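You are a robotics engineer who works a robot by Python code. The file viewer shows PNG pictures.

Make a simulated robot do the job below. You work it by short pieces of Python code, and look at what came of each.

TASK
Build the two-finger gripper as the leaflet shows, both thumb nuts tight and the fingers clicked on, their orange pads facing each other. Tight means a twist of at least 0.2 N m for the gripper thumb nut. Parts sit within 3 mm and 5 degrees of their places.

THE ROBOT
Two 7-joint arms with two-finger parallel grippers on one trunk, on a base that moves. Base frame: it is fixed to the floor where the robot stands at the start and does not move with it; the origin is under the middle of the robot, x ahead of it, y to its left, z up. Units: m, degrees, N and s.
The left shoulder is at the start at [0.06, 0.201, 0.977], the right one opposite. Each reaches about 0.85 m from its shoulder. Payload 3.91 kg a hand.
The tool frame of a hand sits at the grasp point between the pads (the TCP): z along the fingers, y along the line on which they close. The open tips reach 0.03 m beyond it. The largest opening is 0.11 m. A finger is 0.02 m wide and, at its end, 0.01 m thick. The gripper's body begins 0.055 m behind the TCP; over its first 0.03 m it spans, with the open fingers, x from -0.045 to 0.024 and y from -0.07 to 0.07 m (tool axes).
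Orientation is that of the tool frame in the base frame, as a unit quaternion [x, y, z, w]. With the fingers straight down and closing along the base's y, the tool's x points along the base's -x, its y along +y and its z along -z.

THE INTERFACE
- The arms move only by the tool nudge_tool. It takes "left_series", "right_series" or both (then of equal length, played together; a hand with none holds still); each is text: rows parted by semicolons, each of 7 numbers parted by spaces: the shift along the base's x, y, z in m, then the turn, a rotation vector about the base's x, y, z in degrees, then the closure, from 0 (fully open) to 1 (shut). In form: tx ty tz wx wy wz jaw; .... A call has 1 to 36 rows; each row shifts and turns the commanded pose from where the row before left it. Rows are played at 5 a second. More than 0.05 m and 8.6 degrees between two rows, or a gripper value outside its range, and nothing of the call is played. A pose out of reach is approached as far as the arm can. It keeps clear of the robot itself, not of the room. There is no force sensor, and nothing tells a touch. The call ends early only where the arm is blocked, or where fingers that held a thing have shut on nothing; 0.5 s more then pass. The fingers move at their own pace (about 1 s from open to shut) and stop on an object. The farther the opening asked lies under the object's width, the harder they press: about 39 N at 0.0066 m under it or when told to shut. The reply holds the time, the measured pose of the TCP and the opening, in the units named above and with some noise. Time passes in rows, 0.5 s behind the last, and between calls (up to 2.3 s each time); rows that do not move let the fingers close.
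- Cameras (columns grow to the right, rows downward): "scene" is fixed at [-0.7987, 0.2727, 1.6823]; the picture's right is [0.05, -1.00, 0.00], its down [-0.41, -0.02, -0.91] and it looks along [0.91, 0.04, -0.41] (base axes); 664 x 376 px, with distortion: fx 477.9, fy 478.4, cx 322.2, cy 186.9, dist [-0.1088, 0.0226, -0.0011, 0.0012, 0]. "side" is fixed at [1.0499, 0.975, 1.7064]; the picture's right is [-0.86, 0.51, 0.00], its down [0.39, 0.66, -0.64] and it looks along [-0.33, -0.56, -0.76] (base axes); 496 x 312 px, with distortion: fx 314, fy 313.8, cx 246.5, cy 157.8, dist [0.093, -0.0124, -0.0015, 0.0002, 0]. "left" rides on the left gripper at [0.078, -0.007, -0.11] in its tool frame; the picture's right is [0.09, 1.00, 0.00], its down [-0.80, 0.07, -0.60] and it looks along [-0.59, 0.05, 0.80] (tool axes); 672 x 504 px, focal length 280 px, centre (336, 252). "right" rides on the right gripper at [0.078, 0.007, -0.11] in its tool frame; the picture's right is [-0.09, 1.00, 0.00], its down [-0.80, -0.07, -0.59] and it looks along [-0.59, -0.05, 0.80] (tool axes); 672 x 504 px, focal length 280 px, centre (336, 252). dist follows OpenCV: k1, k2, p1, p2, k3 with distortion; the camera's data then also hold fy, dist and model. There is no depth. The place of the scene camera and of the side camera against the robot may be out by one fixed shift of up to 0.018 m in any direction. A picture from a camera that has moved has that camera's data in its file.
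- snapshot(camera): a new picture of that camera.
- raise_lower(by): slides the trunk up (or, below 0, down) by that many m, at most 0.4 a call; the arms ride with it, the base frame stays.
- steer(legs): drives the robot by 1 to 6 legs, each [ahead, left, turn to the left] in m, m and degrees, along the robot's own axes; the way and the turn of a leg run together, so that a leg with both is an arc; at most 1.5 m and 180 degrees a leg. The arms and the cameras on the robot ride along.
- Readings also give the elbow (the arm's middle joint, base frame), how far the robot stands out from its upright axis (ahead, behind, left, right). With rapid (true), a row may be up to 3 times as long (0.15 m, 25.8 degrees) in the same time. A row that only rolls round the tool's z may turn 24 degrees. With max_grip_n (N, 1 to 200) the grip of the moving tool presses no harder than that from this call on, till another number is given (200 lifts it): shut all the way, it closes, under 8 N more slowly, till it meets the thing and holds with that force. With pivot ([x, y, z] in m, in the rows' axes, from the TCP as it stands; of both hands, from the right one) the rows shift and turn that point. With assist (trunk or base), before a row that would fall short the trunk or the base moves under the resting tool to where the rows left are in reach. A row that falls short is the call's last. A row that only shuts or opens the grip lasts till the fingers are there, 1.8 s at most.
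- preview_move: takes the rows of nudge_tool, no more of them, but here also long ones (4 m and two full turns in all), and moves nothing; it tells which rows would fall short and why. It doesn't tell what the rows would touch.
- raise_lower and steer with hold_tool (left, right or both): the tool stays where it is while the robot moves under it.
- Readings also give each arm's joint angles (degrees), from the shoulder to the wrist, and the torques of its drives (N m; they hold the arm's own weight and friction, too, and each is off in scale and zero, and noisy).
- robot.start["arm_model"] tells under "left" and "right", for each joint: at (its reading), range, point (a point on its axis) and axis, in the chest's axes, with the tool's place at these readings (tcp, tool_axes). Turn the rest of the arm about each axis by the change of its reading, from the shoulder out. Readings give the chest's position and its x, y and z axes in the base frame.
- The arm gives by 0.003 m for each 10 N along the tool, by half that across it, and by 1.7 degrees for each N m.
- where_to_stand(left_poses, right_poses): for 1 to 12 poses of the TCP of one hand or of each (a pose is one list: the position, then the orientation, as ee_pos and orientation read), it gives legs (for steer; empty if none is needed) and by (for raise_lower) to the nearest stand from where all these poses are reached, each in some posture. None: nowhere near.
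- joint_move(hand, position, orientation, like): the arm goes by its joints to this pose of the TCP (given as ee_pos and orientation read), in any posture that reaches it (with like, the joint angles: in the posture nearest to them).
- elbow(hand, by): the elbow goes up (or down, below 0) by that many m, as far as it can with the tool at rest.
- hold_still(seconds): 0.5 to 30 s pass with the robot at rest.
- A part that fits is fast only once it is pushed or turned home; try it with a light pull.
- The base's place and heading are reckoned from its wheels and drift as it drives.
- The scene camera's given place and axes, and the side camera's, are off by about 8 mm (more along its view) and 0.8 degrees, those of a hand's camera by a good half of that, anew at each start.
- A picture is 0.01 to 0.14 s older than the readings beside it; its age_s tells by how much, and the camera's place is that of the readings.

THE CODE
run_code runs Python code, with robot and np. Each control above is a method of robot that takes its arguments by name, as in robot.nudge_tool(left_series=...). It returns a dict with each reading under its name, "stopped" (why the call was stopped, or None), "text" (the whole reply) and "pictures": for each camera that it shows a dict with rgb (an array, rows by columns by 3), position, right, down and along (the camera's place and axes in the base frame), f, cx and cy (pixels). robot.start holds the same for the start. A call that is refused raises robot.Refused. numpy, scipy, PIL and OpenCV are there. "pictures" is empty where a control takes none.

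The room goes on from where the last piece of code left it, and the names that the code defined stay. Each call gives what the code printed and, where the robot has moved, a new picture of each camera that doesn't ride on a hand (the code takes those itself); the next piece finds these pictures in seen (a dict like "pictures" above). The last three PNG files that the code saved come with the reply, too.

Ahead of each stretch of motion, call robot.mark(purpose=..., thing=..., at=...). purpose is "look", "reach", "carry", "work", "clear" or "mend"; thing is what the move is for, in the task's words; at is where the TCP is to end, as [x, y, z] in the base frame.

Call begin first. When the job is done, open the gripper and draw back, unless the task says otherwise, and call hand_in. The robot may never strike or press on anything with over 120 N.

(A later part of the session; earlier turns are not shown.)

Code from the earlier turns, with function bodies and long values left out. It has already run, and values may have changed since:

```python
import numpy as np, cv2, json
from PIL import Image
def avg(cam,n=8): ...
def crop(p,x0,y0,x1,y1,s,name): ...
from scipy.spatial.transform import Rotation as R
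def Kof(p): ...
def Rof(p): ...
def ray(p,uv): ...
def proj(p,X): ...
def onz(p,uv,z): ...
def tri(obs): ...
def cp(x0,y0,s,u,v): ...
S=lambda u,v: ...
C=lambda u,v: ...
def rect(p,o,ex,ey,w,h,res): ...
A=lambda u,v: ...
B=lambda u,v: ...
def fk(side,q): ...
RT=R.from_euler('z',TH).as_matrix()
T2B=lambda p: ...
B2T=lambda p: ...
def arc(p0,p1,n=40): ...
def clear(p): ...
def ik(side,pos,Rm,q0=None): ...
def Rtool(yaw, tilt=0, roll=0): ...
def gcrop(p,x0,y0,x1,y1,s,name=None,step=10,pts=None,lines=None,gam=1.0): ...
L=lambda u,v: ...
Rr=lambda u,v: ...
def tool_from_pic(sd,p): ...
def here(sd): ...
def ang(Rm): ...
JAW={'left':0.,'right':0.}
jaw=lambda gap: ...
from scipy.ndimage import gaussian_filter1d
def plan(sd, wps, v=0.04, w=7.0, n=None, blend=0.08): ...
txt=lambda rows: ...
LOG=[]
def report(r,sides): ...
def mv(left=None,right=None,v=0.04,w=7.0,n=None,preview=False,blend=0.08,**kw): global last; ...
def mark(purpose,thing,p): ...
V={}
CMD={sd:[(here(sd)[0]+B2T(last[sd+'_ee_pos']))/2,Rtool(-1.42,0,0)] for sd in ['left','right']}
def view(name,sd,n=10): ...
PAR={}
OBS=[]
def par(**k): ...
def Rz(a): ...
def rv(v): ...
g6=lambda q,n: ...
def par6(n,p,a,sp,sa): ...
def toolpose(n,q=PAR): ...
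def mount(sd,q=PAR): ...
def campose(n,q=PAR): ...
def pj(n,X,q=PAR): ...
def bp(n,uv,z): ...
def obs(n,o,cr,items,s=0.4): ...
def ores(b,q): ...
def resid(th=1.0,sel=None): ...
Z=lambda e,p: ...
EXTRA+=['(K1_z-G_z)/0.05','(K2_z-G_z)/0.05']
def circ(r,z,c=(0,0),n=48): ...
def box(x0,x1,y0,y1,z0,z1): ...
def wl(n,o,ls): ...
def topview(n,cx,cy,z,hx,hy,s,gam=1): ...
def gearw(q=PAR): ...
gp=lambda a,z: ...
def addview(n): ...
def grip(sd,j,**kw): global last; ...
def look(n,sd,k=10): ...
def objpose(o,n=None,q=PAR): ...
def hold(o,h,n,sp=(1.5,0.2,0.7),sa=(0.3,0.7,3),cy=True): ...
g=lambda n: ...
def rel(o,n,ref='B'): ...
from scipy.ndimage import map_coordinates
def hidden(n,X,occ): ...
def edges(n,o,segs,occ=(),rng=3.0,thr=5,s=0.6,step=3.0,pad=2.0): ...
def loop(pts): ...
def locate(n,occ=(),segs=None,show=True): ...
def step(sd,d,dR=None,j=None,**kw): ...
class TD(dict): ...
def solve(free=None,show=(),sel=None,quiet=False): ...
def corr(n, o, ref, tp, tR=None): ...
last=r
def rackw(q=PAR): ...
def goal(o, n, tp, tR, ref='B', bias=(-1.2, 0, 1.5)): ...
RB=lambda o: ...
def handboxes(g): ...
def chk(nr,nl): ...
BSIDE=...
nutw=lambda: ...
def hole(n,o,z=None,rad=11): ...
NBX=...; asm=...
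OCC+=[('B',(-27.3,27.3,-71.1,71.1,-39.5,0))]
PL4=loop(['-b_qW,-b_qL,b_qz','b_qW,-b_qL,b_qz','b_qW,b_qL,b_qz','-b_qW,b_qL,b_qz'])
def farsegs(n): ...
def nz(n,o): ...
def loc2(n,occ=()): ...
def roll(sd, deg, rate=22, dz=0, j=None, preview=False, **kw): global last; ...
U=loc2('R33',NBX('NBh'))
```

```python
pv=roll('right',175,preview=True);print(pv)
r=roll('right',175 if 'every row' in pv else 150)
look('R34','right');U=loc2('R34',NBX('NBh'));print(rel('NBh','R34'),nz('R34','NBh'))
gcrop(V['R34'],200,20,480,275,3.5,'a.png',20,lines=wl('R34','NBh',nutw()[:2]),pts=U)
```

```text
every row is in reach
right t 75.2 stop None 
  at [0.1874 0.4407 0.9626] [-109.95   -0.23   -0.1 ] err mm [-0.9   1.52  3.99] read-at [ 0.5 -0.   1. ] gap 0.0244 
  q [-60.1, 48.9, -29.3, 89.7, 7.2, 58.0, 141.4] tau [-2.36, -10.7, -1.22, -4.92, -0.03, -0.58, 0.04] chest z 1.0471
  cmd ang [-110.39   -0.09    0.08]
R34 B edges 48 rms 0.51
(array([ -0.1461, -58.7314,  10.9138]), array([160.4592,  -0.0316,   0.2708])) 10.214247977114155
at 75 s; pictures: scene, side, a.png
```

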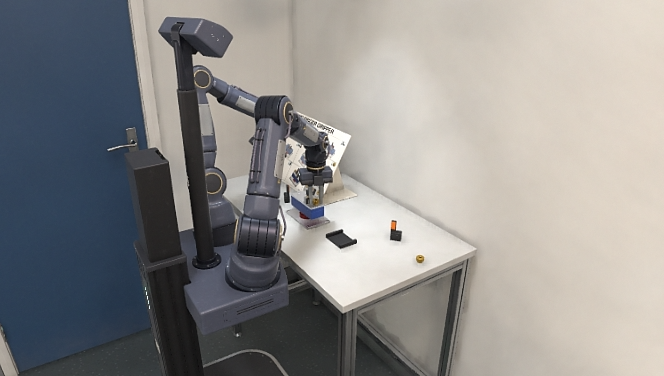

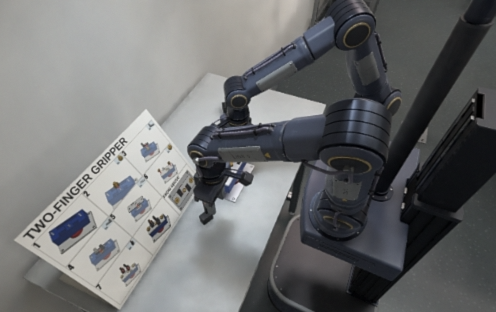

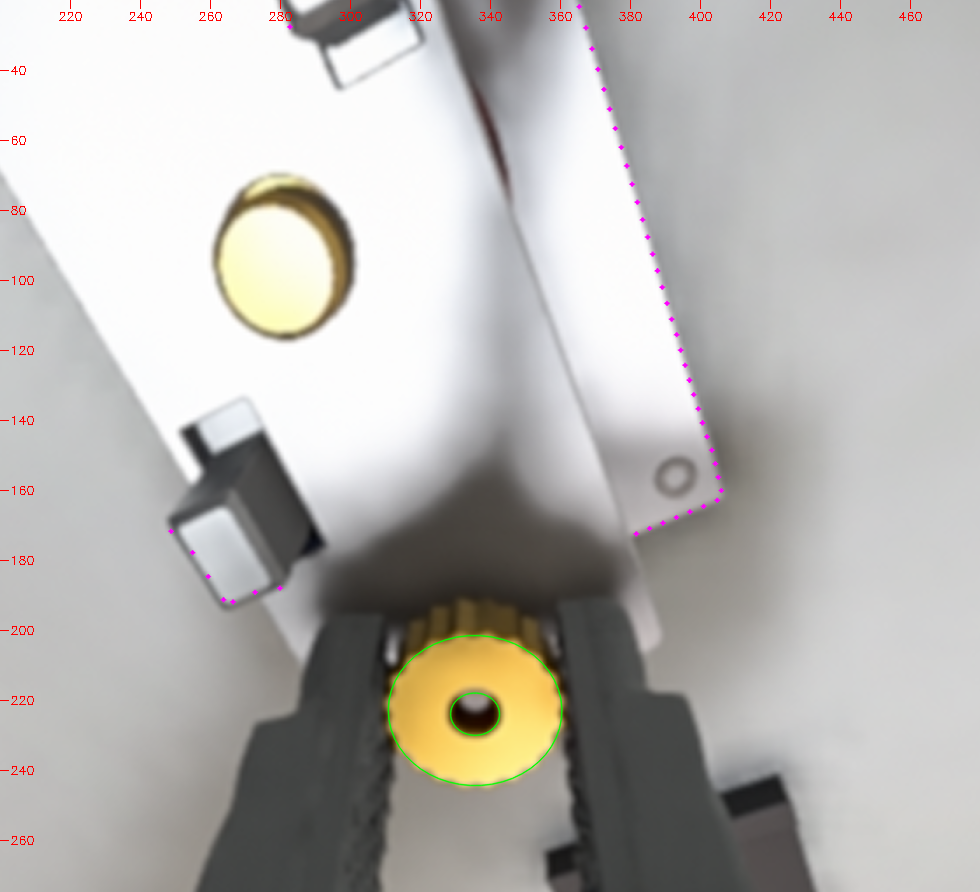

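```python
r=step('right',[0,0,1.8],j=jaw(0.032),n=2)
assert r['right_finger_gap']>0.029
pv=roll('right',-340,rate=23.5,preview=True);print(pv)
back=340 if 'every row' in pv else 325
r=roll('right',-back,rate=23.5)
look('R35','right');U=loc2('R35',NBX('NBh'));print(rel('NBh','R35'),nz('R35','NBh'))
r=grip('right',1.0)
look('R36','right');U=loc2('R36',NBX('NBh'));print(rel('NBh','R36'),nz('R36','NBh'))
try:
    pv=roll('right',back,dz=-1.5,preview=True);print(pv)
except robot.Refused as e: print('ref',e)
def nutpics(ns,name='a.png'):
    Image.fromarray(np.hstack([gcrop(V[n],300,180,372,252,6,lines=wl(n,'NBh',nutw()[:2])) for n in ns])).save(name)
nutpics(['R32','R35','R36'])
```

```text
right t 76.4 stop None 
  at [0.1869 0.4403 0.9619] [-110.41    0.01   -0.17] err mm [-1.43  1.16  1.54] read-at [-0.1  0.5 -1.2] gap 0.0346 
  q [-60.3, 49.0, -29.5, 89.7, 7.3, 58.1, 141.9] tau [-3.13, -13.53, -0.62, -5.59, 0.06, 0.0, 0.0] chest z 1.0468
every row is in reach
right t 80.1 stop None 
  at [0.1861 0.4395 0.9618] [-129.96    0.03   -0.09] err mm [-2.16  0.37  1.35] read-at [-0.3  1.6 -0.3] gap 0.0316 
  q [-11.4, 55.3, 46.9, 89.6, -52.3, 75.2, -156.0] tau [-4.57, -14.56, 4.47, -4.26, 0.04, 0.08, -0.06] chest z 1.0464
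  cmd ang [-130.39   -0.11    0.05]
R35 B edges 52 rms 0.13
(array([ -0.1967, -58.9044,   9.2293]), array([140.3523,   0.0315,   0.0174])) 8.744198277439068
right t 81.3 stop None 
  at [0.1869 0.4392 0.9619] [-130.46   -0.08   -0.1 ] err mm [-1.36  0.09  1.51] read-at [ 1.1  2.8 -0.2] gap 0.025 
  q [-11.3, 55.3, 46.8, 89.7, -52.3, 74.9, -155.6] tau [-3.63, -16.04, 4.79, -4.52, -0.38, -0.01, 0.01] chest z 1.0464
R36 B edges 55 rms 0.15
(array([  0.3798, -58.5861,   8.8949]), array([139.9003,   0.0868,   0.1518])) 8.920578234185427
every row is in reach
at 81 s; pictures: scene, side, a.png
```

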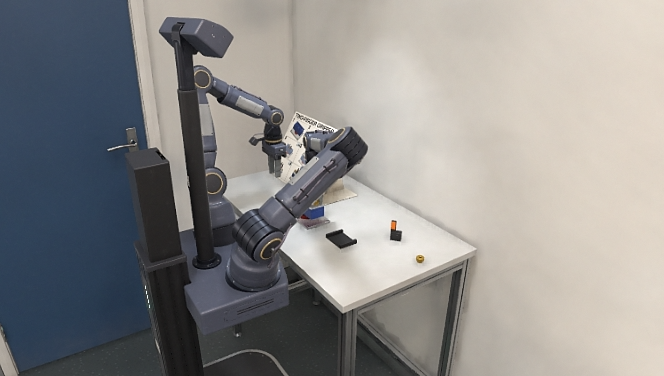

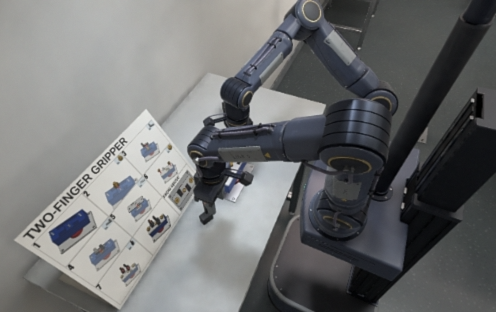

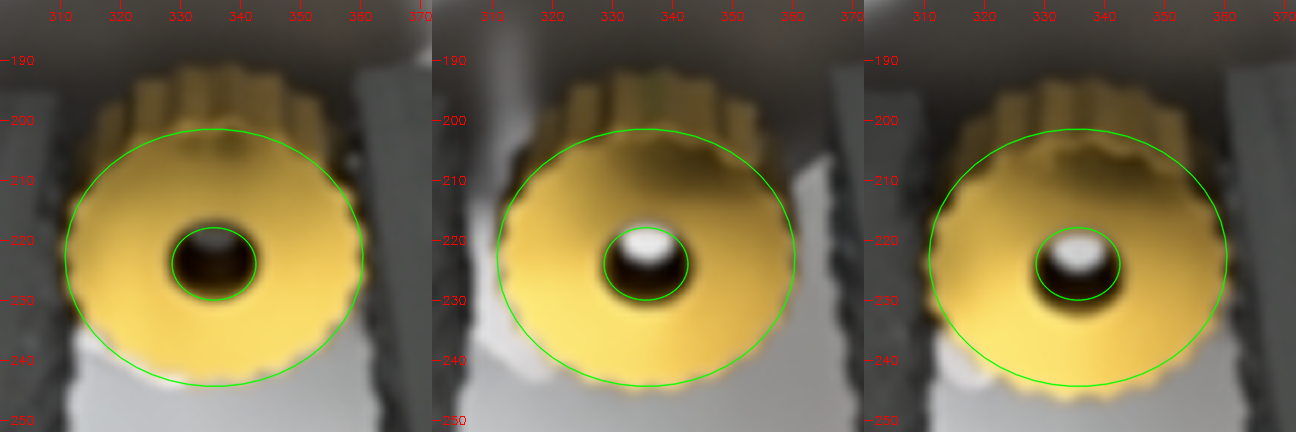

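```python
for n in ['R31','R32','R33','R34','R35','R36']:
    im=V[n]['rgb'].astype(float)[213:236,334:338].mean(1)
    print(n,'B',im[:,2].round().astype(int));print('    R',im[:,0].round().astype(int))
look('L22','left');V['L22']['other']='R36';locate('L22',NBX('NBh'),segs=BSIDE,show=False)
Image.fromarray(np.hstack([gcrop(V[n],322,210,350,238,14,step=5,gam=0.6) for n in ['R32','R34','R35','R36']])).save('a.png')
gcrop(V['L22'],0,170,100,270,8,'b.png',lines=wl('L22','NBh',nutw()))
```

```text
R31 B [ 64  67  73  72  54  52  68  68  49  22   5   3   2   0   0  10  26  63
 102 110 106 104 104]
    R [179 183 184 165 118  84  82  76  58  34  22  24  26  28  38  67 106 170
 231 251 251 251 251]
R32 B [ 63  66  72  70  53  51  66  66  48  22   7   4   3   1   0  10  26  62
 100 108 104 103 102]
    R [176 180 181 162 115  82  79  73  57  36  27  30  32  34  44  69 106 167
 228 248 249 248 248]
R33 B [28 29 32 34 27 27 34 36 31 18  8  6  5  0  5 44 78 78 49 26 24 28 29]
    R [ 96  98  98  91  71  57  56  58  55  45  39  40  41  43  68 132 188 191
 151 111 100 100 101]
R34 B [ 88  91  99 105  98 114 137 146 142 116  67  20   3   0   0   2  15  53
  97 114 114 114 115]
    R [246 247 246 228 182 159 159 159 153 126  80  40  30  32  37  56  90 156
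 224 252 253 253 253]
R35 B [ 46  51  57  70 103 162 212 229 229 210 150  73  20   4   0   0   8  26
  65 106 115 110 108]
    R [138 146 150 148 156 186 219 230 229 210 152  79  32  25  28  38  64 103
 167 230 249 250 249]
R36 B [ 44  48  52  55  63  78 120 177 202 205 199 166 101  34   6   0   0   8
  21  45  83 108 110]
    R [130 142 150 154 155 150 161 193 205 205 198 166 104  45  24  27  34  59
  93 142 203 243 250]
L22 B edges 101 rms 0.36
at 81 s; pictures: a.png, b.png
```

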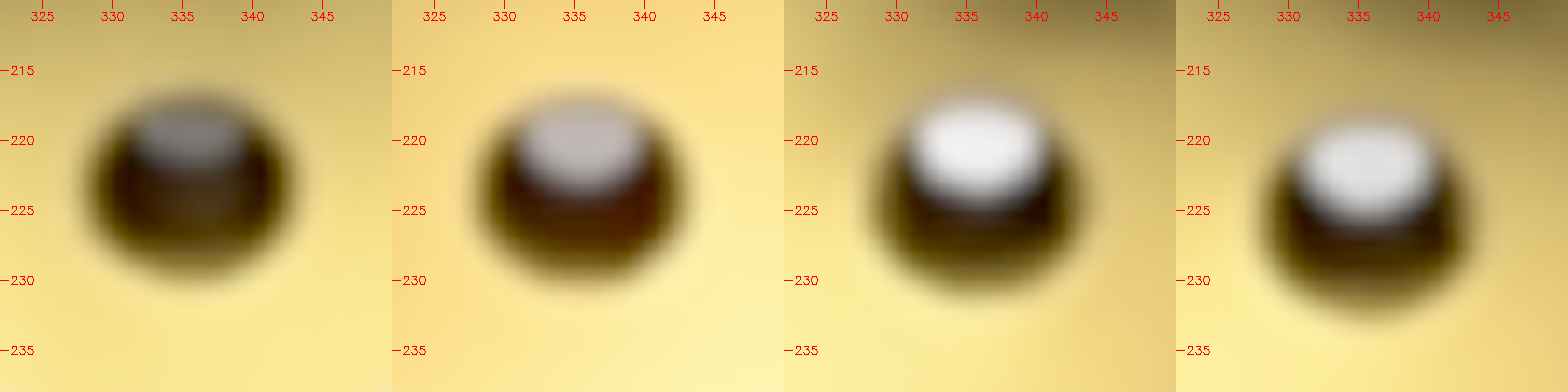

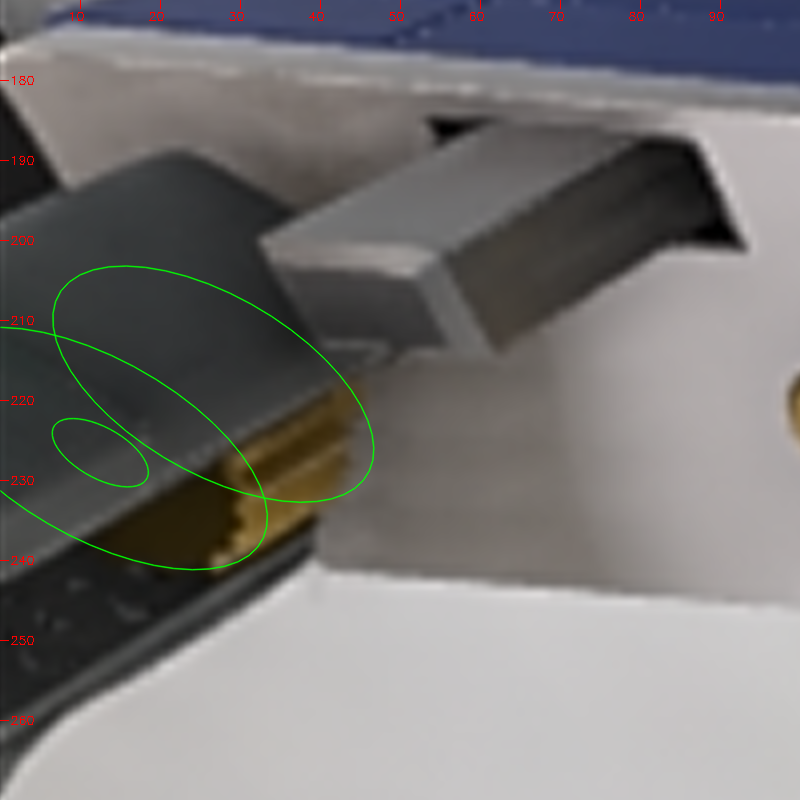

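```python
cnt={'R':36,'L':22}
def nxt(sd,k=10):
    K=sd[0].upper();cnt[K]+=1;n=f'{K}{cnt[K]}';look(n,sd,k);return n
def bore(n):
    im=V[n]['rgb'].astype(float)[208:242,334:338].mean(1)
    print(n,'B',im[:,2].round().astype(int).tolist());print('    R',im[:,0].round().astype(int).tolist())
def tight(r,sd='right'):
    lag=np.degrees(R.from_matrix(here(sd)[1]@CMD[sd][1].T).as_rotvec()[2]); t=r[sd+'_joint torques'][6]
    print('  >> lag',round(lag,2),'tau7',t); return abs(t)>0.17 or lag>0.9
def rewind(deg=340):
    r=grip('right',jaw(0.032)); assert r['right_finger_gap']>0.029
    roll('right',-deg,rate=23.5); return grip('right',1.0)
def report(r,sides):
    for sd in sides:
        p,Rm=here(sd); p=(p+B2T(r[sd+'_ee_pos']))/2; LOG.append((sd,r,p,Rm,np.array(CMD[sd][0]),CMD[sd][1]))
        print(sd,'t',r['time_s'],r['stopped'] or '','at',(p*1000).round(1),ang(Rm).round(1),'err',((p-CMD[sd][0])*1000).round(1),'gap',r[sd+'_finger_gap'],'q7',r[sd+'_joint angles'][6],'tau',r[sd+'_joint torques'])
ns=[]
r=roll('right',340,dz=-0.5,max_grip_n=14); ns.append(nxt('right'));bore(ns[-1])
if not tight(r):
    rewind(); ns.append(nxt('right'))
    r=roll('right',340,dz=-0.5); ns.append(nxt('right'));bore(ns[-1]); tight(r)
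nutpics(ns)
```

```text
right t 85.0  at [186.3 440.7 960.6] [-110.3   -0.    -0.2] err [-1.9  1.6  0.7] gap 0.0246 q7 142.7 tau [-3.53, -15.16, -1.17, -7.44, -0.05, -0.25, 0.01]
  cmd ang [-110.39   -0.09    0.08]
R37 B [76, 78, 79, 81, 82, 85, 87, 88, 92, 103, 116, 137, 185, 212, 216, 217, 205, 159, 88, 26, 0, 0, 6, 21, 58, 101, 115, 114, 114, 116, 117, 118, 120, 121]
    R [223, 226, 230, 232, 235, 238, 240, 242, 243, 242, 228, 210, 222, 231, 230, 230, 219, 170, 100, 43, 24, 34, 60, 97, 160, 224, 248, 250, 250, 249, 250, 250, 250, 250]
  >> lag 0.08 tau7 0.01
right t 86.3  at [187.2 440.2 962.8] [-110.4    0.2   -0. ] err [-1.   1.   2.9] gap 0.0317 q7 142.8 tau [-2.88, -13.61, -0.55, -5.71, 0.03, 0.0, -0.01]
right t 89.9  at [187.4 440.7 962.7] [-130.     0.2   -0.1] err [-0.9  1.6  2.8] gap 0.0317 q7 -156.0 tau [-4.5, -14.59, 4.89, -4.24, -0.08, 0.07, -0.02]
  cmd ang [-130.39   -0.11    0.05]
right t 91.2  at [186.7 440.5 962.5] [-130.4   -0.    -0. ] err [-1.5  1.3  2.6] gap 0.0254 q7 -155.8 tau [-4.23, -15.23, 4.55, -5.09, -0.25, 0.04, -0.06]
right t 95.0  at [187.3 441.  961.1] [-110.4    0.2   -0.2] err [-1.   1.9  1.7] gap 0.0254 q7 142.2 tau [-3.2, -14.02, -1.05, -6.96, 0.02, -0.36, 0.0]
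  cmd ang [-110.39   -0.09    0.08]
R39 B [80, 82, 84, 86, 88, 91, 96, 107, 124, 156, 204, 229, 233, 234, 236, 214, 148, 65, 10, 0, 7, 24, 71, 114, 121, 116, 115, 116, 118, 119, 120, 121, 123, 126]
    R [232, 236, 240, 243, 246, 248, 248, 245, 229, 219, 235, 245, 245, 246, 245, 223, 157, 78, 34, 38, 62, 101, 171, 235, 252, 252, 252, 252, 253, 253, 253, 252, 253, 253]
  >> lag 0.0 tau7 0.0
at 95 s; pictures: scene, side, a.png
```

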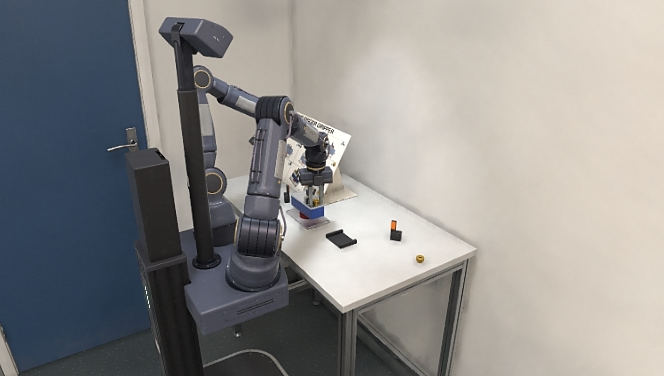

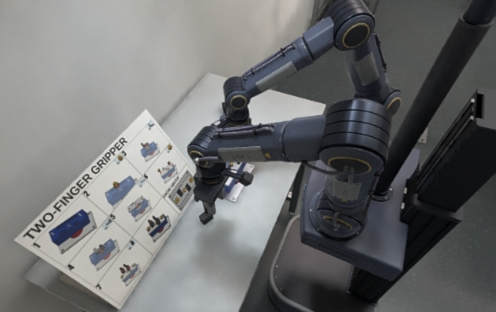

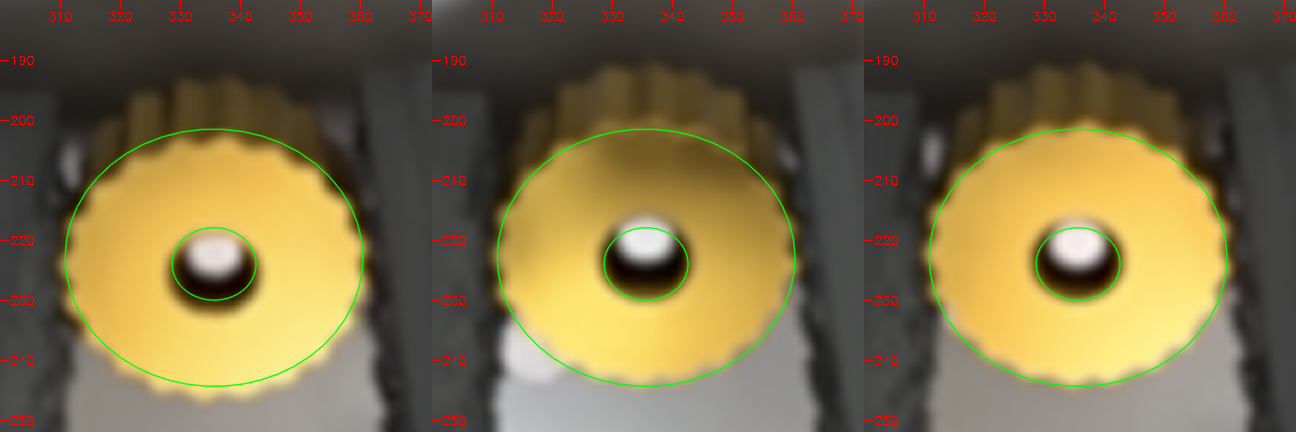

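```python
def boregap(n):
    im=V[n]['rgb'].astype(float)[205:245,334:338].mean(1); Bc,Rc=im[:,2],im[:,0]
    k=int(np.argmin(Rc[10:30]))+10; pk=Bc[k-8:k].max()/2
    i=k
    while Bc[i]<pk: i-=1
    a=i+(Bc[i]-pk)/(Bc[i]-Bc[i+1]); h=(Rc[k:k+8].max()+Rc[k])/2; i=k
    while Rc[i]<h: i+=1
    return round(i-(Rc[i]-h)/(Rc[i]-Rc[i-1])-a,2)
print([boregap(n) for n in('R32','R34','R37','R39')])
ns=[];prev=boregap('R39')
for i in range(2):
    rewind(); ns.append(nxt('right'))
    r=roll('right',340,dz=-1.0); ns.append(nxt('right')); g_=boregap(ns[-1]);print('bore',g_)
    if tight(r) or prev-g_<0.45: break
    prev=g_
nutpics(ns)
```

```text
[np.float64(7.3), np.float64(6.89), np.float64(5.93), np.float64(5.24)]
right t 95.7  at [188.3 439.8 962.6] [-110.4   -0.3   -0.2] err [0.1 0.7 3.2] gap 0.0321 q7 142.1 tau [-3.26, -13.98, -0.61, -5.47, 0.03, -0.08, -0.05]
right t 99.3  at [187.8 440.5 961.8] [-129.9    0.2    0.2] err [-0.5  1.3  2.4] gap 0.0321 q7 -155.9 tau [-4.02, -14.65, 4.88, -4.28, -0.03, 0.07, -0.02]
  cmd ang [-130.39   -0.11    0.05]
right t 100.5  at [187.6 440.6 962.4] [-130.2    0.1   -0.1] err [-0.7  1.4  3. ] gap 0.0248 q7 -155.7 tau [-3.97, -15.26, 4.64, -5.05, -0.29, 0.08, -0.07]
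right t 104.3  at [187.  440.3 961.6] [-110.3   -0.2    0. ] err [-1.2  1.1  3.2] gap 0.0247 q7 142.7 tau [-2.53, -12.81, -1.24, -4.99, -0.41, -0.02, 0.01]
  cmd ang [-110.39   -0.09    0.08]
bore 4.29
  >> lag 0.12 tau7 0.01
right t 104.8  at [187.1 439.8 960.1] [-110.4   -0.2   -0. ] err [-1.2  0.6  1.7] gap 0.0324 q7 142.7 tau [-3.31, -13.01, -0.49, -5.56, 0.0, -0.03, -0.04]
right t 108.4  at [186.3 440.8 960.2] [-129.9   -0.2   -0. ] err [-2.   1.6  1.8] gap 0.0324 q7 -156.0 tau [-4.14, -15.39, 4.66, -3.87, 0.01, -0.09, 0.04]
  cmd ang [-130.39   -0.11    0.05]
right t 109.8  at [186.8 440.5 960.7] [-130.3    0.1   -0.1] err [-1.5  1.4  2.3] gap 0.0254 q7 -155.7 tau [-4.2, -15.12, 4.72, -4.93, -0.26, 0.05, -0.1]
right t 113.6  at [186.9 440.5 959.1] [-110.    -0.1   -0.1] err [-1.4  1.3  1.7] gap 0.0253 q7 142.4 tau [-2.96, -14.31, -1.05, -6.02, -0.01, -0.33, 0.06]
  cmd ang [-110.39   -0.09    0.08]
bore 4.21
  >> lag 0.4 tau7 0.06
at 114 s; pictures: scene, side, a.png
```

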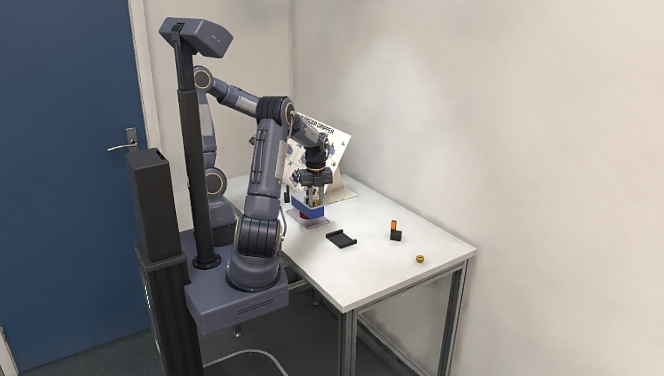

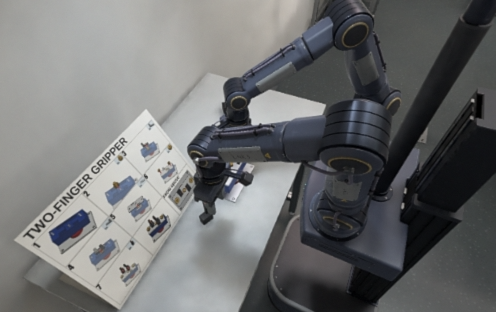

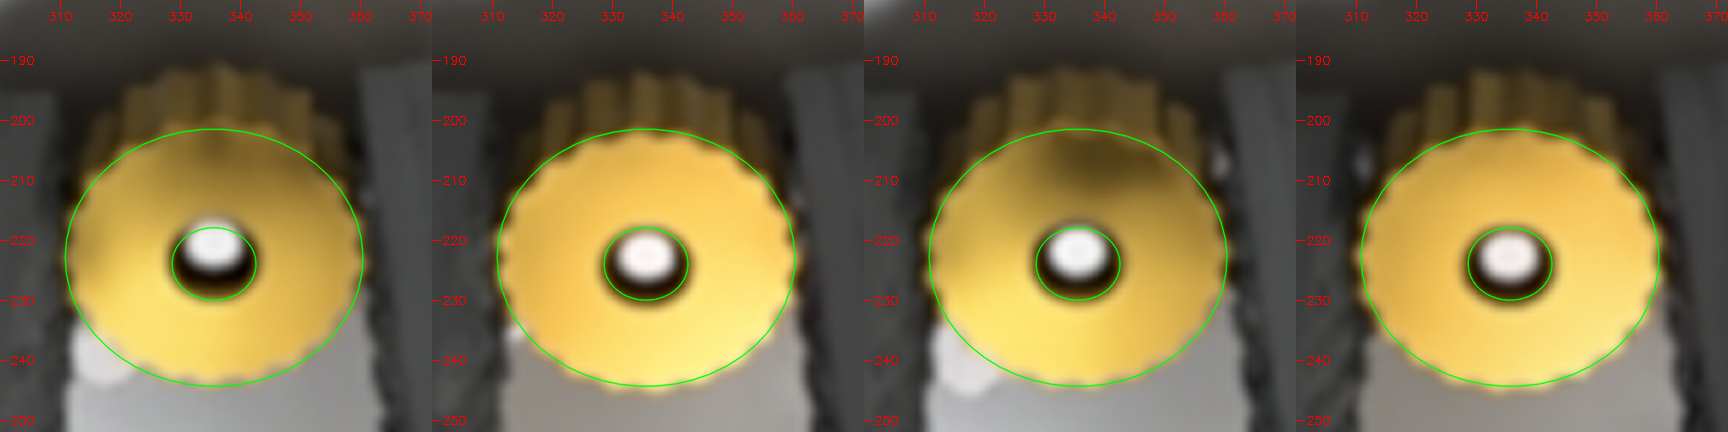

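```python
def phase(n,o=None,c=None,z=None):
    # knurl phase of the nut about the vertical (deg, table frame) from the ribs' outline
    z=PAR['B_z']+23.2 if z is None else z
    im=V[n]['rgb'].astype(float)
    c=bp(n,(335.6,223.6),z) if c is None else c
    yel=(im[...,0]-im[...,2])
    for it in range(2):
        th=np.radians(np.arange(0,360,1.0)); rs=np.arange(10.8,14.2,0.1)
        X=np.stack([c[0]+rs[None]*np.cos(th[:,None]),c[1]+rs[None]*np.sin(th[:,None]),np.full((360,len(rs)),z)],-1)
        uv=pj(n,X.reshape(-1,3)); f=map_coordinates(yel,[uv[:,1],uv[:,0]],order=1).reshape(360,-1).mean(1)
    f=f-gaussian_filter1d(f,8,mode='wrap'); F=np.fft.fft(f); k=16+np.argmax(abs(F[16:34]))
    return k,round(-np.degrees(np.angle(F[24]))/24%15,1),round(abs(F[24]))
print([phase(n) for n in('R39','R40','R41','R42','R43')])
r=grip('right',1.0,max_grip_n=200);ns=[nxt('right')];print(phase(ns[-1]));tight(r)
r=roll('right',10,rate=5);ns.append(nxt('right'));print(phase(ns[-1]));tight(r)
nutpics(ns)
```

```text
[(np.int64(20), np.float64(3.5), 27), (np.int64(20), np.float64(12.4), 30), (np.int64(20), np.float64(7.6), 47), (np.int64(20), np.float64(6.2), 60), (np.int64(20), np.float64(13.0), 13)]
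right t 114.1  at [186.9 440.5 959.1] [-110.1   -0.    -0.2] err [-1.4  1.3  1.7] gap 0.0244 q7 142.5 tau [-2.69, -14.25, -1.02, -6.28, -0.06, -0.56, 0.0]
(np.int64(20), np.float64(13.4), 37)
  >> lag 0.33 tau7 0.0
right t 114.9  at [186.8 440.6 959.2] [-119.7   -0.2   -0.3] err [-1.5  1.4  1.8] gap 0.0242 q7 150.3 tau [-2.41, -13.4, -1.49, -5.71, 0.1, -0.32, 0.3]
  cmd ang [-120.39   -0.1     0.06]
(np.int64(20), np.float64(12.7), 32)
  >> lag 0.67 tau7 0.3
at 115 s; pictures: scene, side, a.png
```

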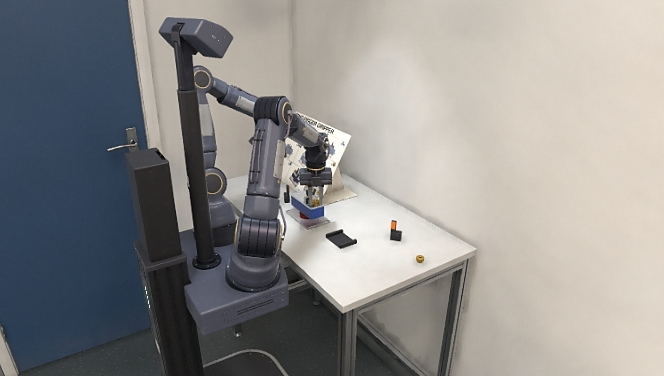

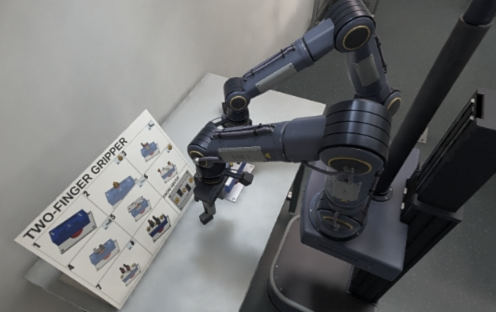

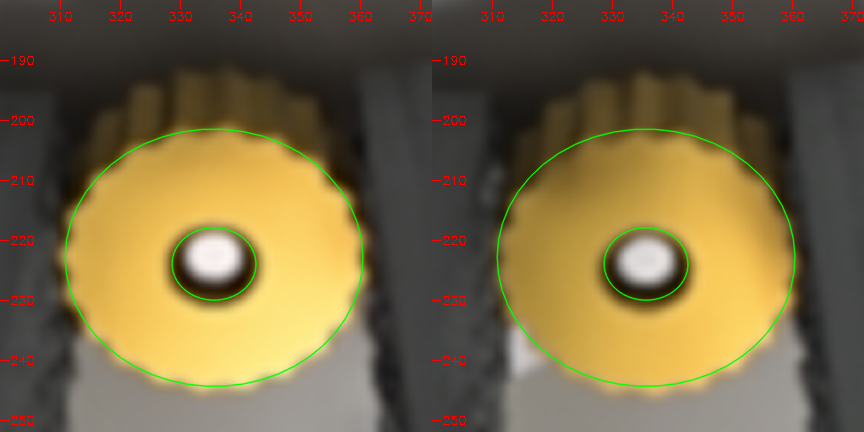

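```python
def phase(n,z=None):
    z=PAR['B_z']+23.2 if z is None else z
    im=V[n]['rgb'].astype(float); yel=(im[...,0]-im[...,2])
    w=np.clip(60-yel[214:234,326:346],0,None); yy,xx=np.mgrid[214:234,326:346]
    c=bp(n,((w*xx).sum()/w.sum(),(w*yy).sum()/w.sum()),z)
    th=np.radians(np.arange(0,360,1.0)); rs=np.arange(11.2,13.6,0.1)
    X=np.stack([c[0]+rs[None]*np.cos(th[:,None]),c[1]+rs[None]*np.sin(th[:,None]),np.full((360,len(rs)),z)],-1)
    uv=pj(n,X.reshape(-1,3)); f=map_coordinates(yel,[uv[:,1],uv[:,0]],order=1).reshape(360,-1).mean(1)
    far=(uv.reshape(360,-1,2)[:,0,1]>226)
    f=(f-gaussian_filter1d(f,8,mode='wrap'))*far; F=np.fft.fft(f)
    return float(round(-np.degrees(np.angle(F[20]))/20%18,1)),round(abs(F[20]))
print([(n,phase(n)) for n in('R39','R40','R41','R42','R43','R44','R45')])
r=roll('right',10,rate=5);ns.append(nxt('right'));print(phase(ns[-1]));tight(r)
nutpics(ns)
```

```text
[('R39', (8.5, 364)), ('R40', (8.0, 369)), ('R41', (16.1, 389)), ('R42', (15.8, 460)), ('R43', (6.5, 428)), ('R44', (6.5, 414)), ('R45', (5.4, 568))]
right t 115.5  at [186.8 440.9 958.8] [-129.5   -0.2   -0. ] err [-1.4  1.8  1.4] gap 0.0242 q7 158.3 tau [-2.3, -12.39, -1.78, -5.44, 0.22, -0.1, 0.48]
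  cmd ang [-130.39   -0.11    0.05]
(15.9, 501)
  >> lag 0.91 tau7 0.48
at 116 s; pictures: scene, side, a.png
```

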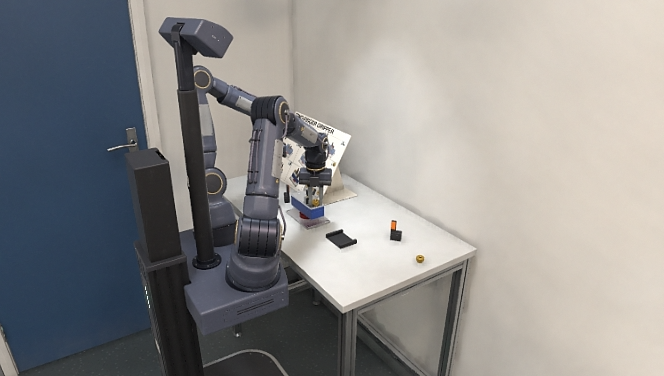

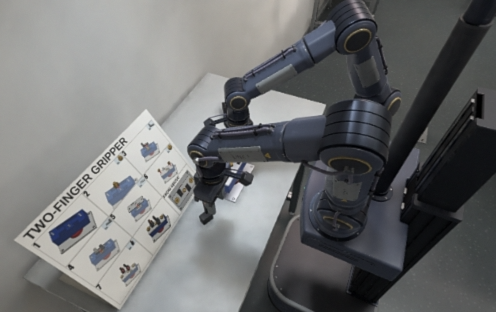

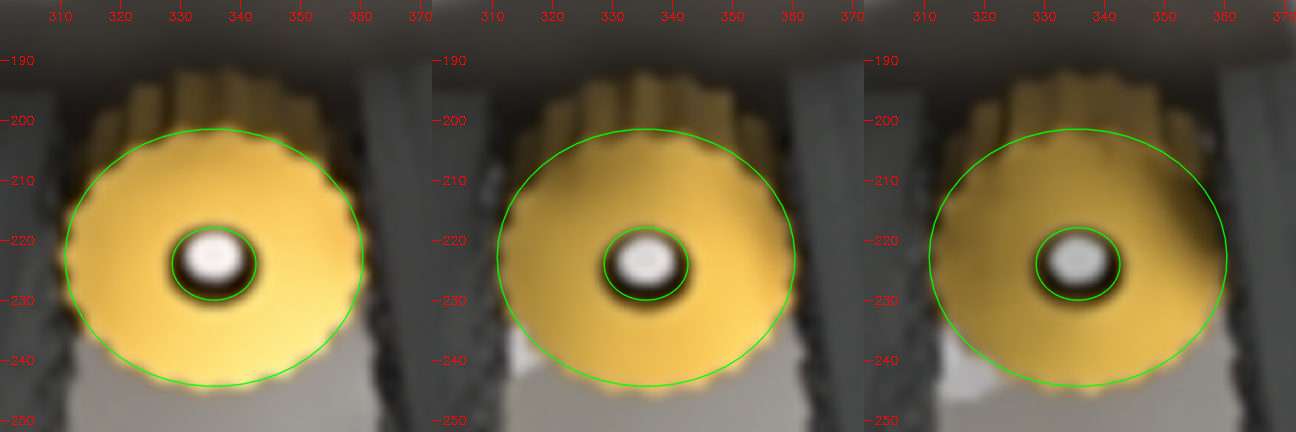

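```python
c=CMD['right'][0].copy()
mark('clear','thumb nut',c+[0,0,0.05])
r=grip('right',jaw(0.033)); assert r['right_finger_gap']>0.029
n=nxt('right');print(phase(n))
nA=bp('R1',(276.4,245.8),866.1);print(nA)
wp=[(c+[0,0,0.055],Rtool(-115,0),jaw(0.036)),([nA[0]/1000,nA[1]/1000+0.02,1.0],Rtool(42,0),jaw(0.045)),([nA[0]/1000+0.001,nA[1]/1000-0.001,0.915],Rtool(50,0),None)]
wl_=[([0.21,0.78,1.02],Rtool(-113,0),jaw(0.04))]
pv=robot.preview_move(right_series=txt(plan('right',wp,blend=0.03,w=8)[0]))['text'];print(pv)
pv2=robot.preview_move(left_series=txt(plan('left',wl_)[0]))['text'];print(pv2)
if 'every row' in pv and 'every row' in pv2:
    mark('reach','second thumb nut',[nA[0]/1000,nA[1]/1000,0.884])
    r=mv(right=wp,left=wl_,blend=0.03,w=8)
    nr=nxt('right');nl=nxt('left');print(nr,nl)
    par6('NA',[nA[0],nA[1],848.7],[0,0,0],5,0);EXTRA.append('(NA_z-G_z)/0.05')
    obs('R1','NA',(255,170,8),[('0,0,n_H',171,606)])
    gcrop(V[nr],300,160,372,225,9,'a.png',lines=wl(nr,'NA',nutw()))
    gcrop(V[nl],200,150,480,310,5,'b.png',20,gam=0.7)
```

```text
right t 116.3  at [187.5 440.9 957.8] [-130.    -0.     0.1] err [-0.8  1.7  0.4] gap 0.0329 q7 158.9 tau [-3.38, -13.71, -1.27, -5.49, 0.06, 0.03, 0.04]
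(15.9, 500)
[326.1531  46.2023 866.1   ]
every row is in reach
every row is in reach
left t 122.3  at [ 209.9  779.6 1021.3] [-113.1   -0.1   -0.2] err [-0.1 -0.4  1.3] gap 0.0393 q7 -126.7 tau [-3.35, -12.87, 1.14, -7.15, 0.14, 0.18, -0.2]
right t 122.3  at [327.2  46.7 917.6] [50.  -0.2 -0.3] err [0.  1.5 2.6] gap 0.045 q7 -50.9 tau [-5.0, -16.76, 1.7, -5.52, 0.0, 0.06, 0.02]
R48 L23
at 122 s; pictures: scene, side, a.png, b.png
```

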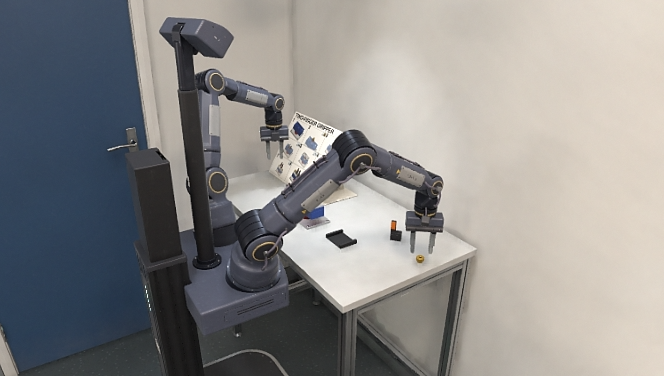

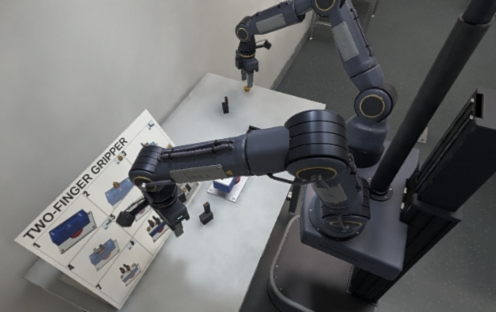

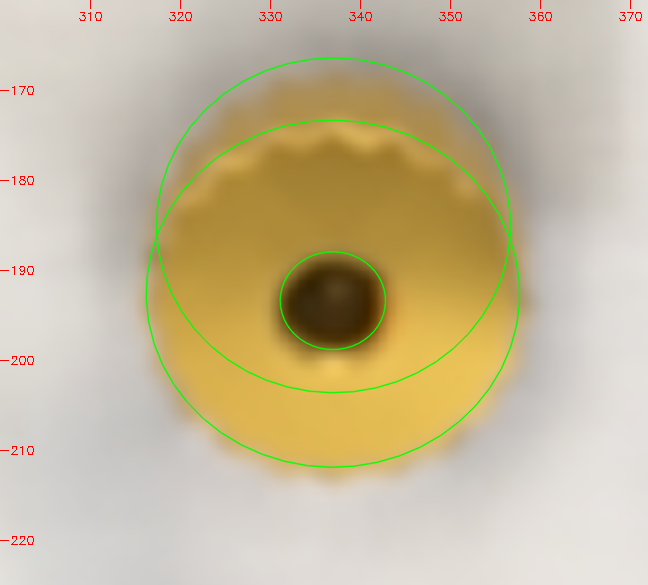

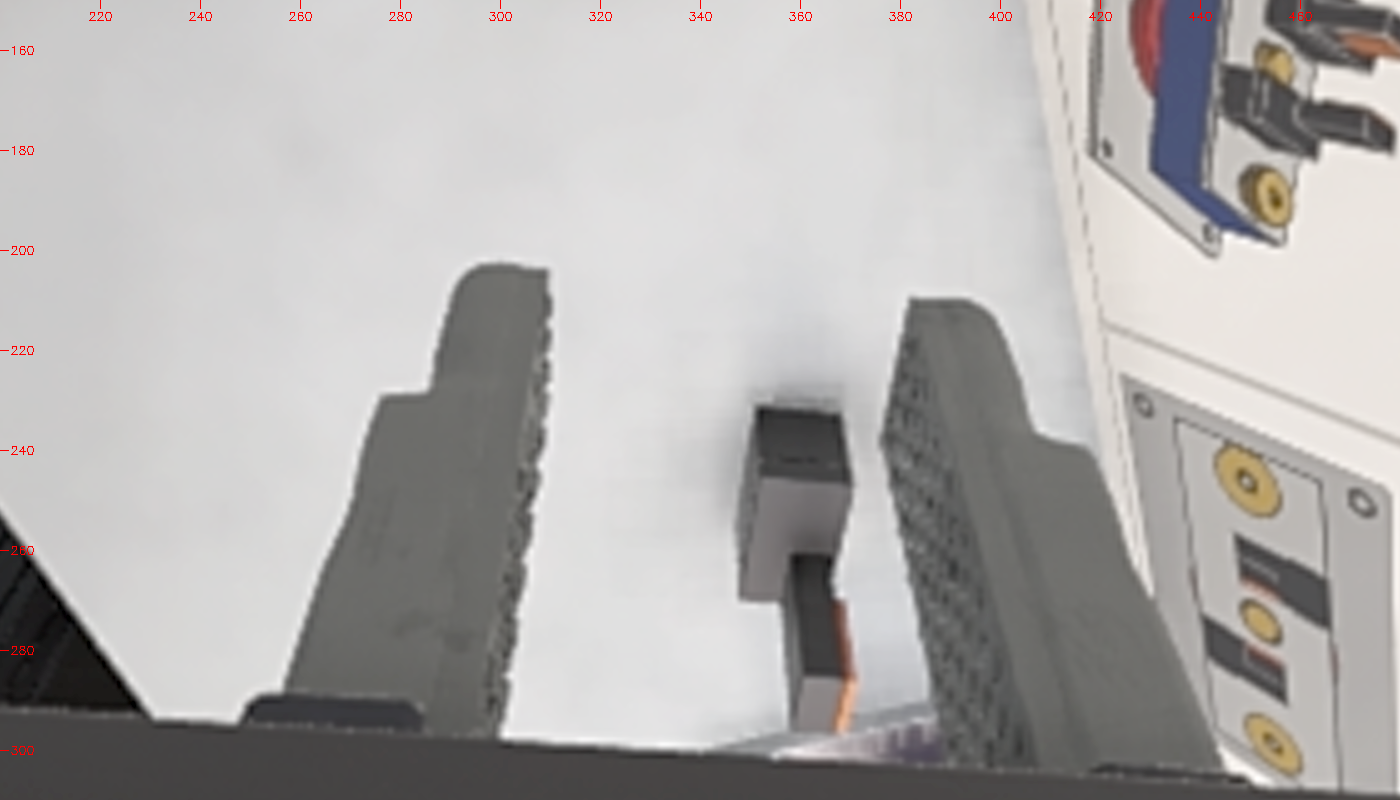

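```python
obs('R48','NA',(300,160,9),[('0,0,n_H',335,305)])
solve(free=['NA','R48'],show=['NA','R48'],sel=lambda b:b['o']=='NA')
a=corr('R48','tool','NA',[0,-0.1,34.6],Rz(50))
r=mv(right=[(*a,jaw(0.037))],n=4); n1=nxt('right')
r=grip('right',1.0); n2=nxt('right')
Image.fromarray(np.hstack([gcrop(V[n],300,180,372,252,9,lines=wl(n,'NA',nutw()[:1])) for n in (n1,n2)])).save('a.png')
print(n1,n2,rel('tool',n1,'NA'))
```

```text
chi2 0.2 n 5
NA_x=326.14(0.45) NA_y=46.36(0.43) NA_z=848.72(0.05)
R48_x=-0.06(0.42) R48_y=-0.12(0.41) R48_z=-0.06(0.48) R48_a=-0.00(0.07) R48_b=0.00(0.07) R48_c=0.00(0.07) R48_g=22.50(0.50)
right t 123.5  at [325.7  47.3 883.5] [50.1  0.2  0.1] err [-0.5  2.4  2.7] gap 0.037 q7 -50.8 tau [-4.73, -17.24, 1.69, -4.97, -0.02, -0.04, -0.06]
right t 124.3  at [327.4  46.1 884. ] [50.2  0.3  0.1] err [1.3 1.2 3.2] gap 0.0243 q7 -50.8 tau [-4.88, -17.18, 1.76, -4.92, 0.01, 0.05, 0.0]
R49 R50 (array([-0.4768,  0.9483, 34.7596]), array([50.1231,  0.0172,  0.2126]))
at 124 s; pictures: scene, side, a.png
```

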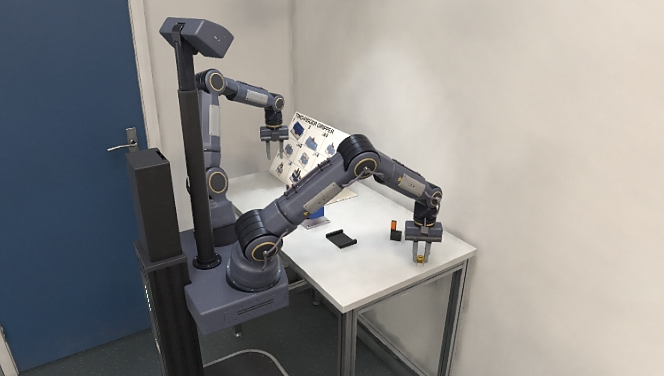

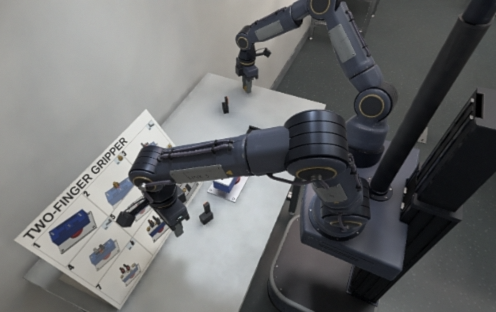

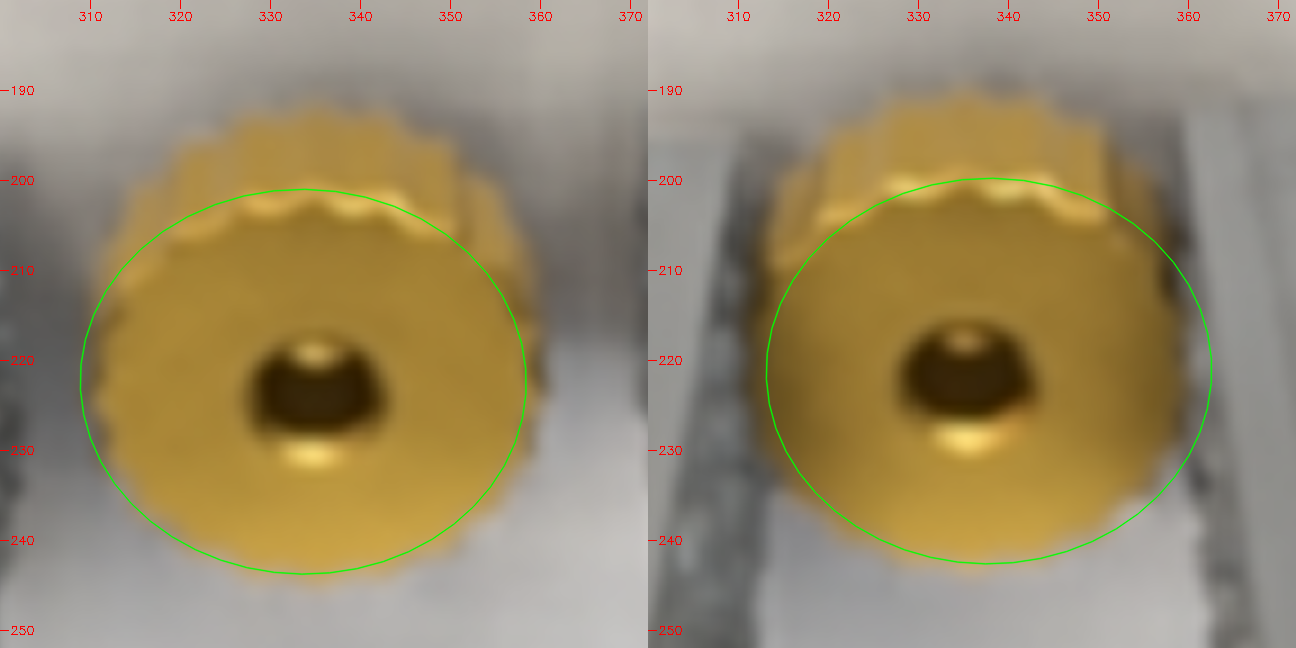

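```python
hold('NA','NAh','R49',sp=(1.5,0.2,0.5),sa=(0.3,0.5,0))
obs('R50','NAh',(228,180,9),[('0,0,n_H',967,381)])
solve(free=['NAh'],show=['NAh'],sel=lambda b:b['o']=='NAh')
OCC.append(('B',(-12.5,12.5,-71.4,-46.4,6,23.5)))
gl=goal('NAh','R50',[0,58.9,27],Rz(188),bias=(-1.6,1.0,2.1)); print(gl[0],ang(gl[1]))
gl=(gl[0],Rtool(237.5,0))
c=CMD['right'][0].copy()
wp=[(c+[-0.005,0.015,0.105],Rtool(65,0),None),([0.24,0.33,1.01],Rtool(160,0),None),([*gl[0][:2],1.008],gl[1],None),(gl[0],None,None)]
rows=plan('right',wp,blend=0.03,w=8)[0];print(len(rows))
pv=robot.preview_move(right_series=txt(rows))['text'];print(pv)
if 'every row' in pv:
    mark('carry','second thumb nut',gl[0])
    r=mv(right=wp,blend=0.03,w=8); n=nxt('right')
    U=loc2(n,NBX('NAh'));print(n,rel('NAh',n),g6(PAR,n))
    gcrop(V[n],200,70,470,295,5,'a.png',20,lines=wl(n,'NAh',nutw()[:2])+wl(n,'B',[asm[0],asm[2]]),pts=U)
```

```text
in hand [ -0.5144  -1.0646 -34.7557] [-0.1495  0.1521  0.    ] -50.12314019322188
chi2 0.2 n 2
NAh_x=-1.08(0.39) NAh_y=-0.03(0.15) NAh_z=-34.78(0.49) NAh_a=0.02(0.29) NAh_b=0.13(0.50)
[0.1897 0.5564 0.9781] [-122.515     0.2088   -0.0437]
27
every row is in reach
right t 130.6  at [189.4 559.4 980.4] [-122.4    0.    -0.1] err [-0.3  3.   2.3] gap 0.024 q7 -165.4 tau [-4.21, -18.41, 4.05, -4.98, 0.01, 0.03, 0.0]
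R51 B edges 100 rms 0.68
R51 (array([ 1.615 , 59.8927, 26.6473]), array([-171.8241,   -0.1144,    0.1798])) (array([ 0.2543, -1.0928, -0.5605]), array([ 0.004 , -0.0108,  0.0605]))
at 131 s; pictures: scene, side, a.png
```

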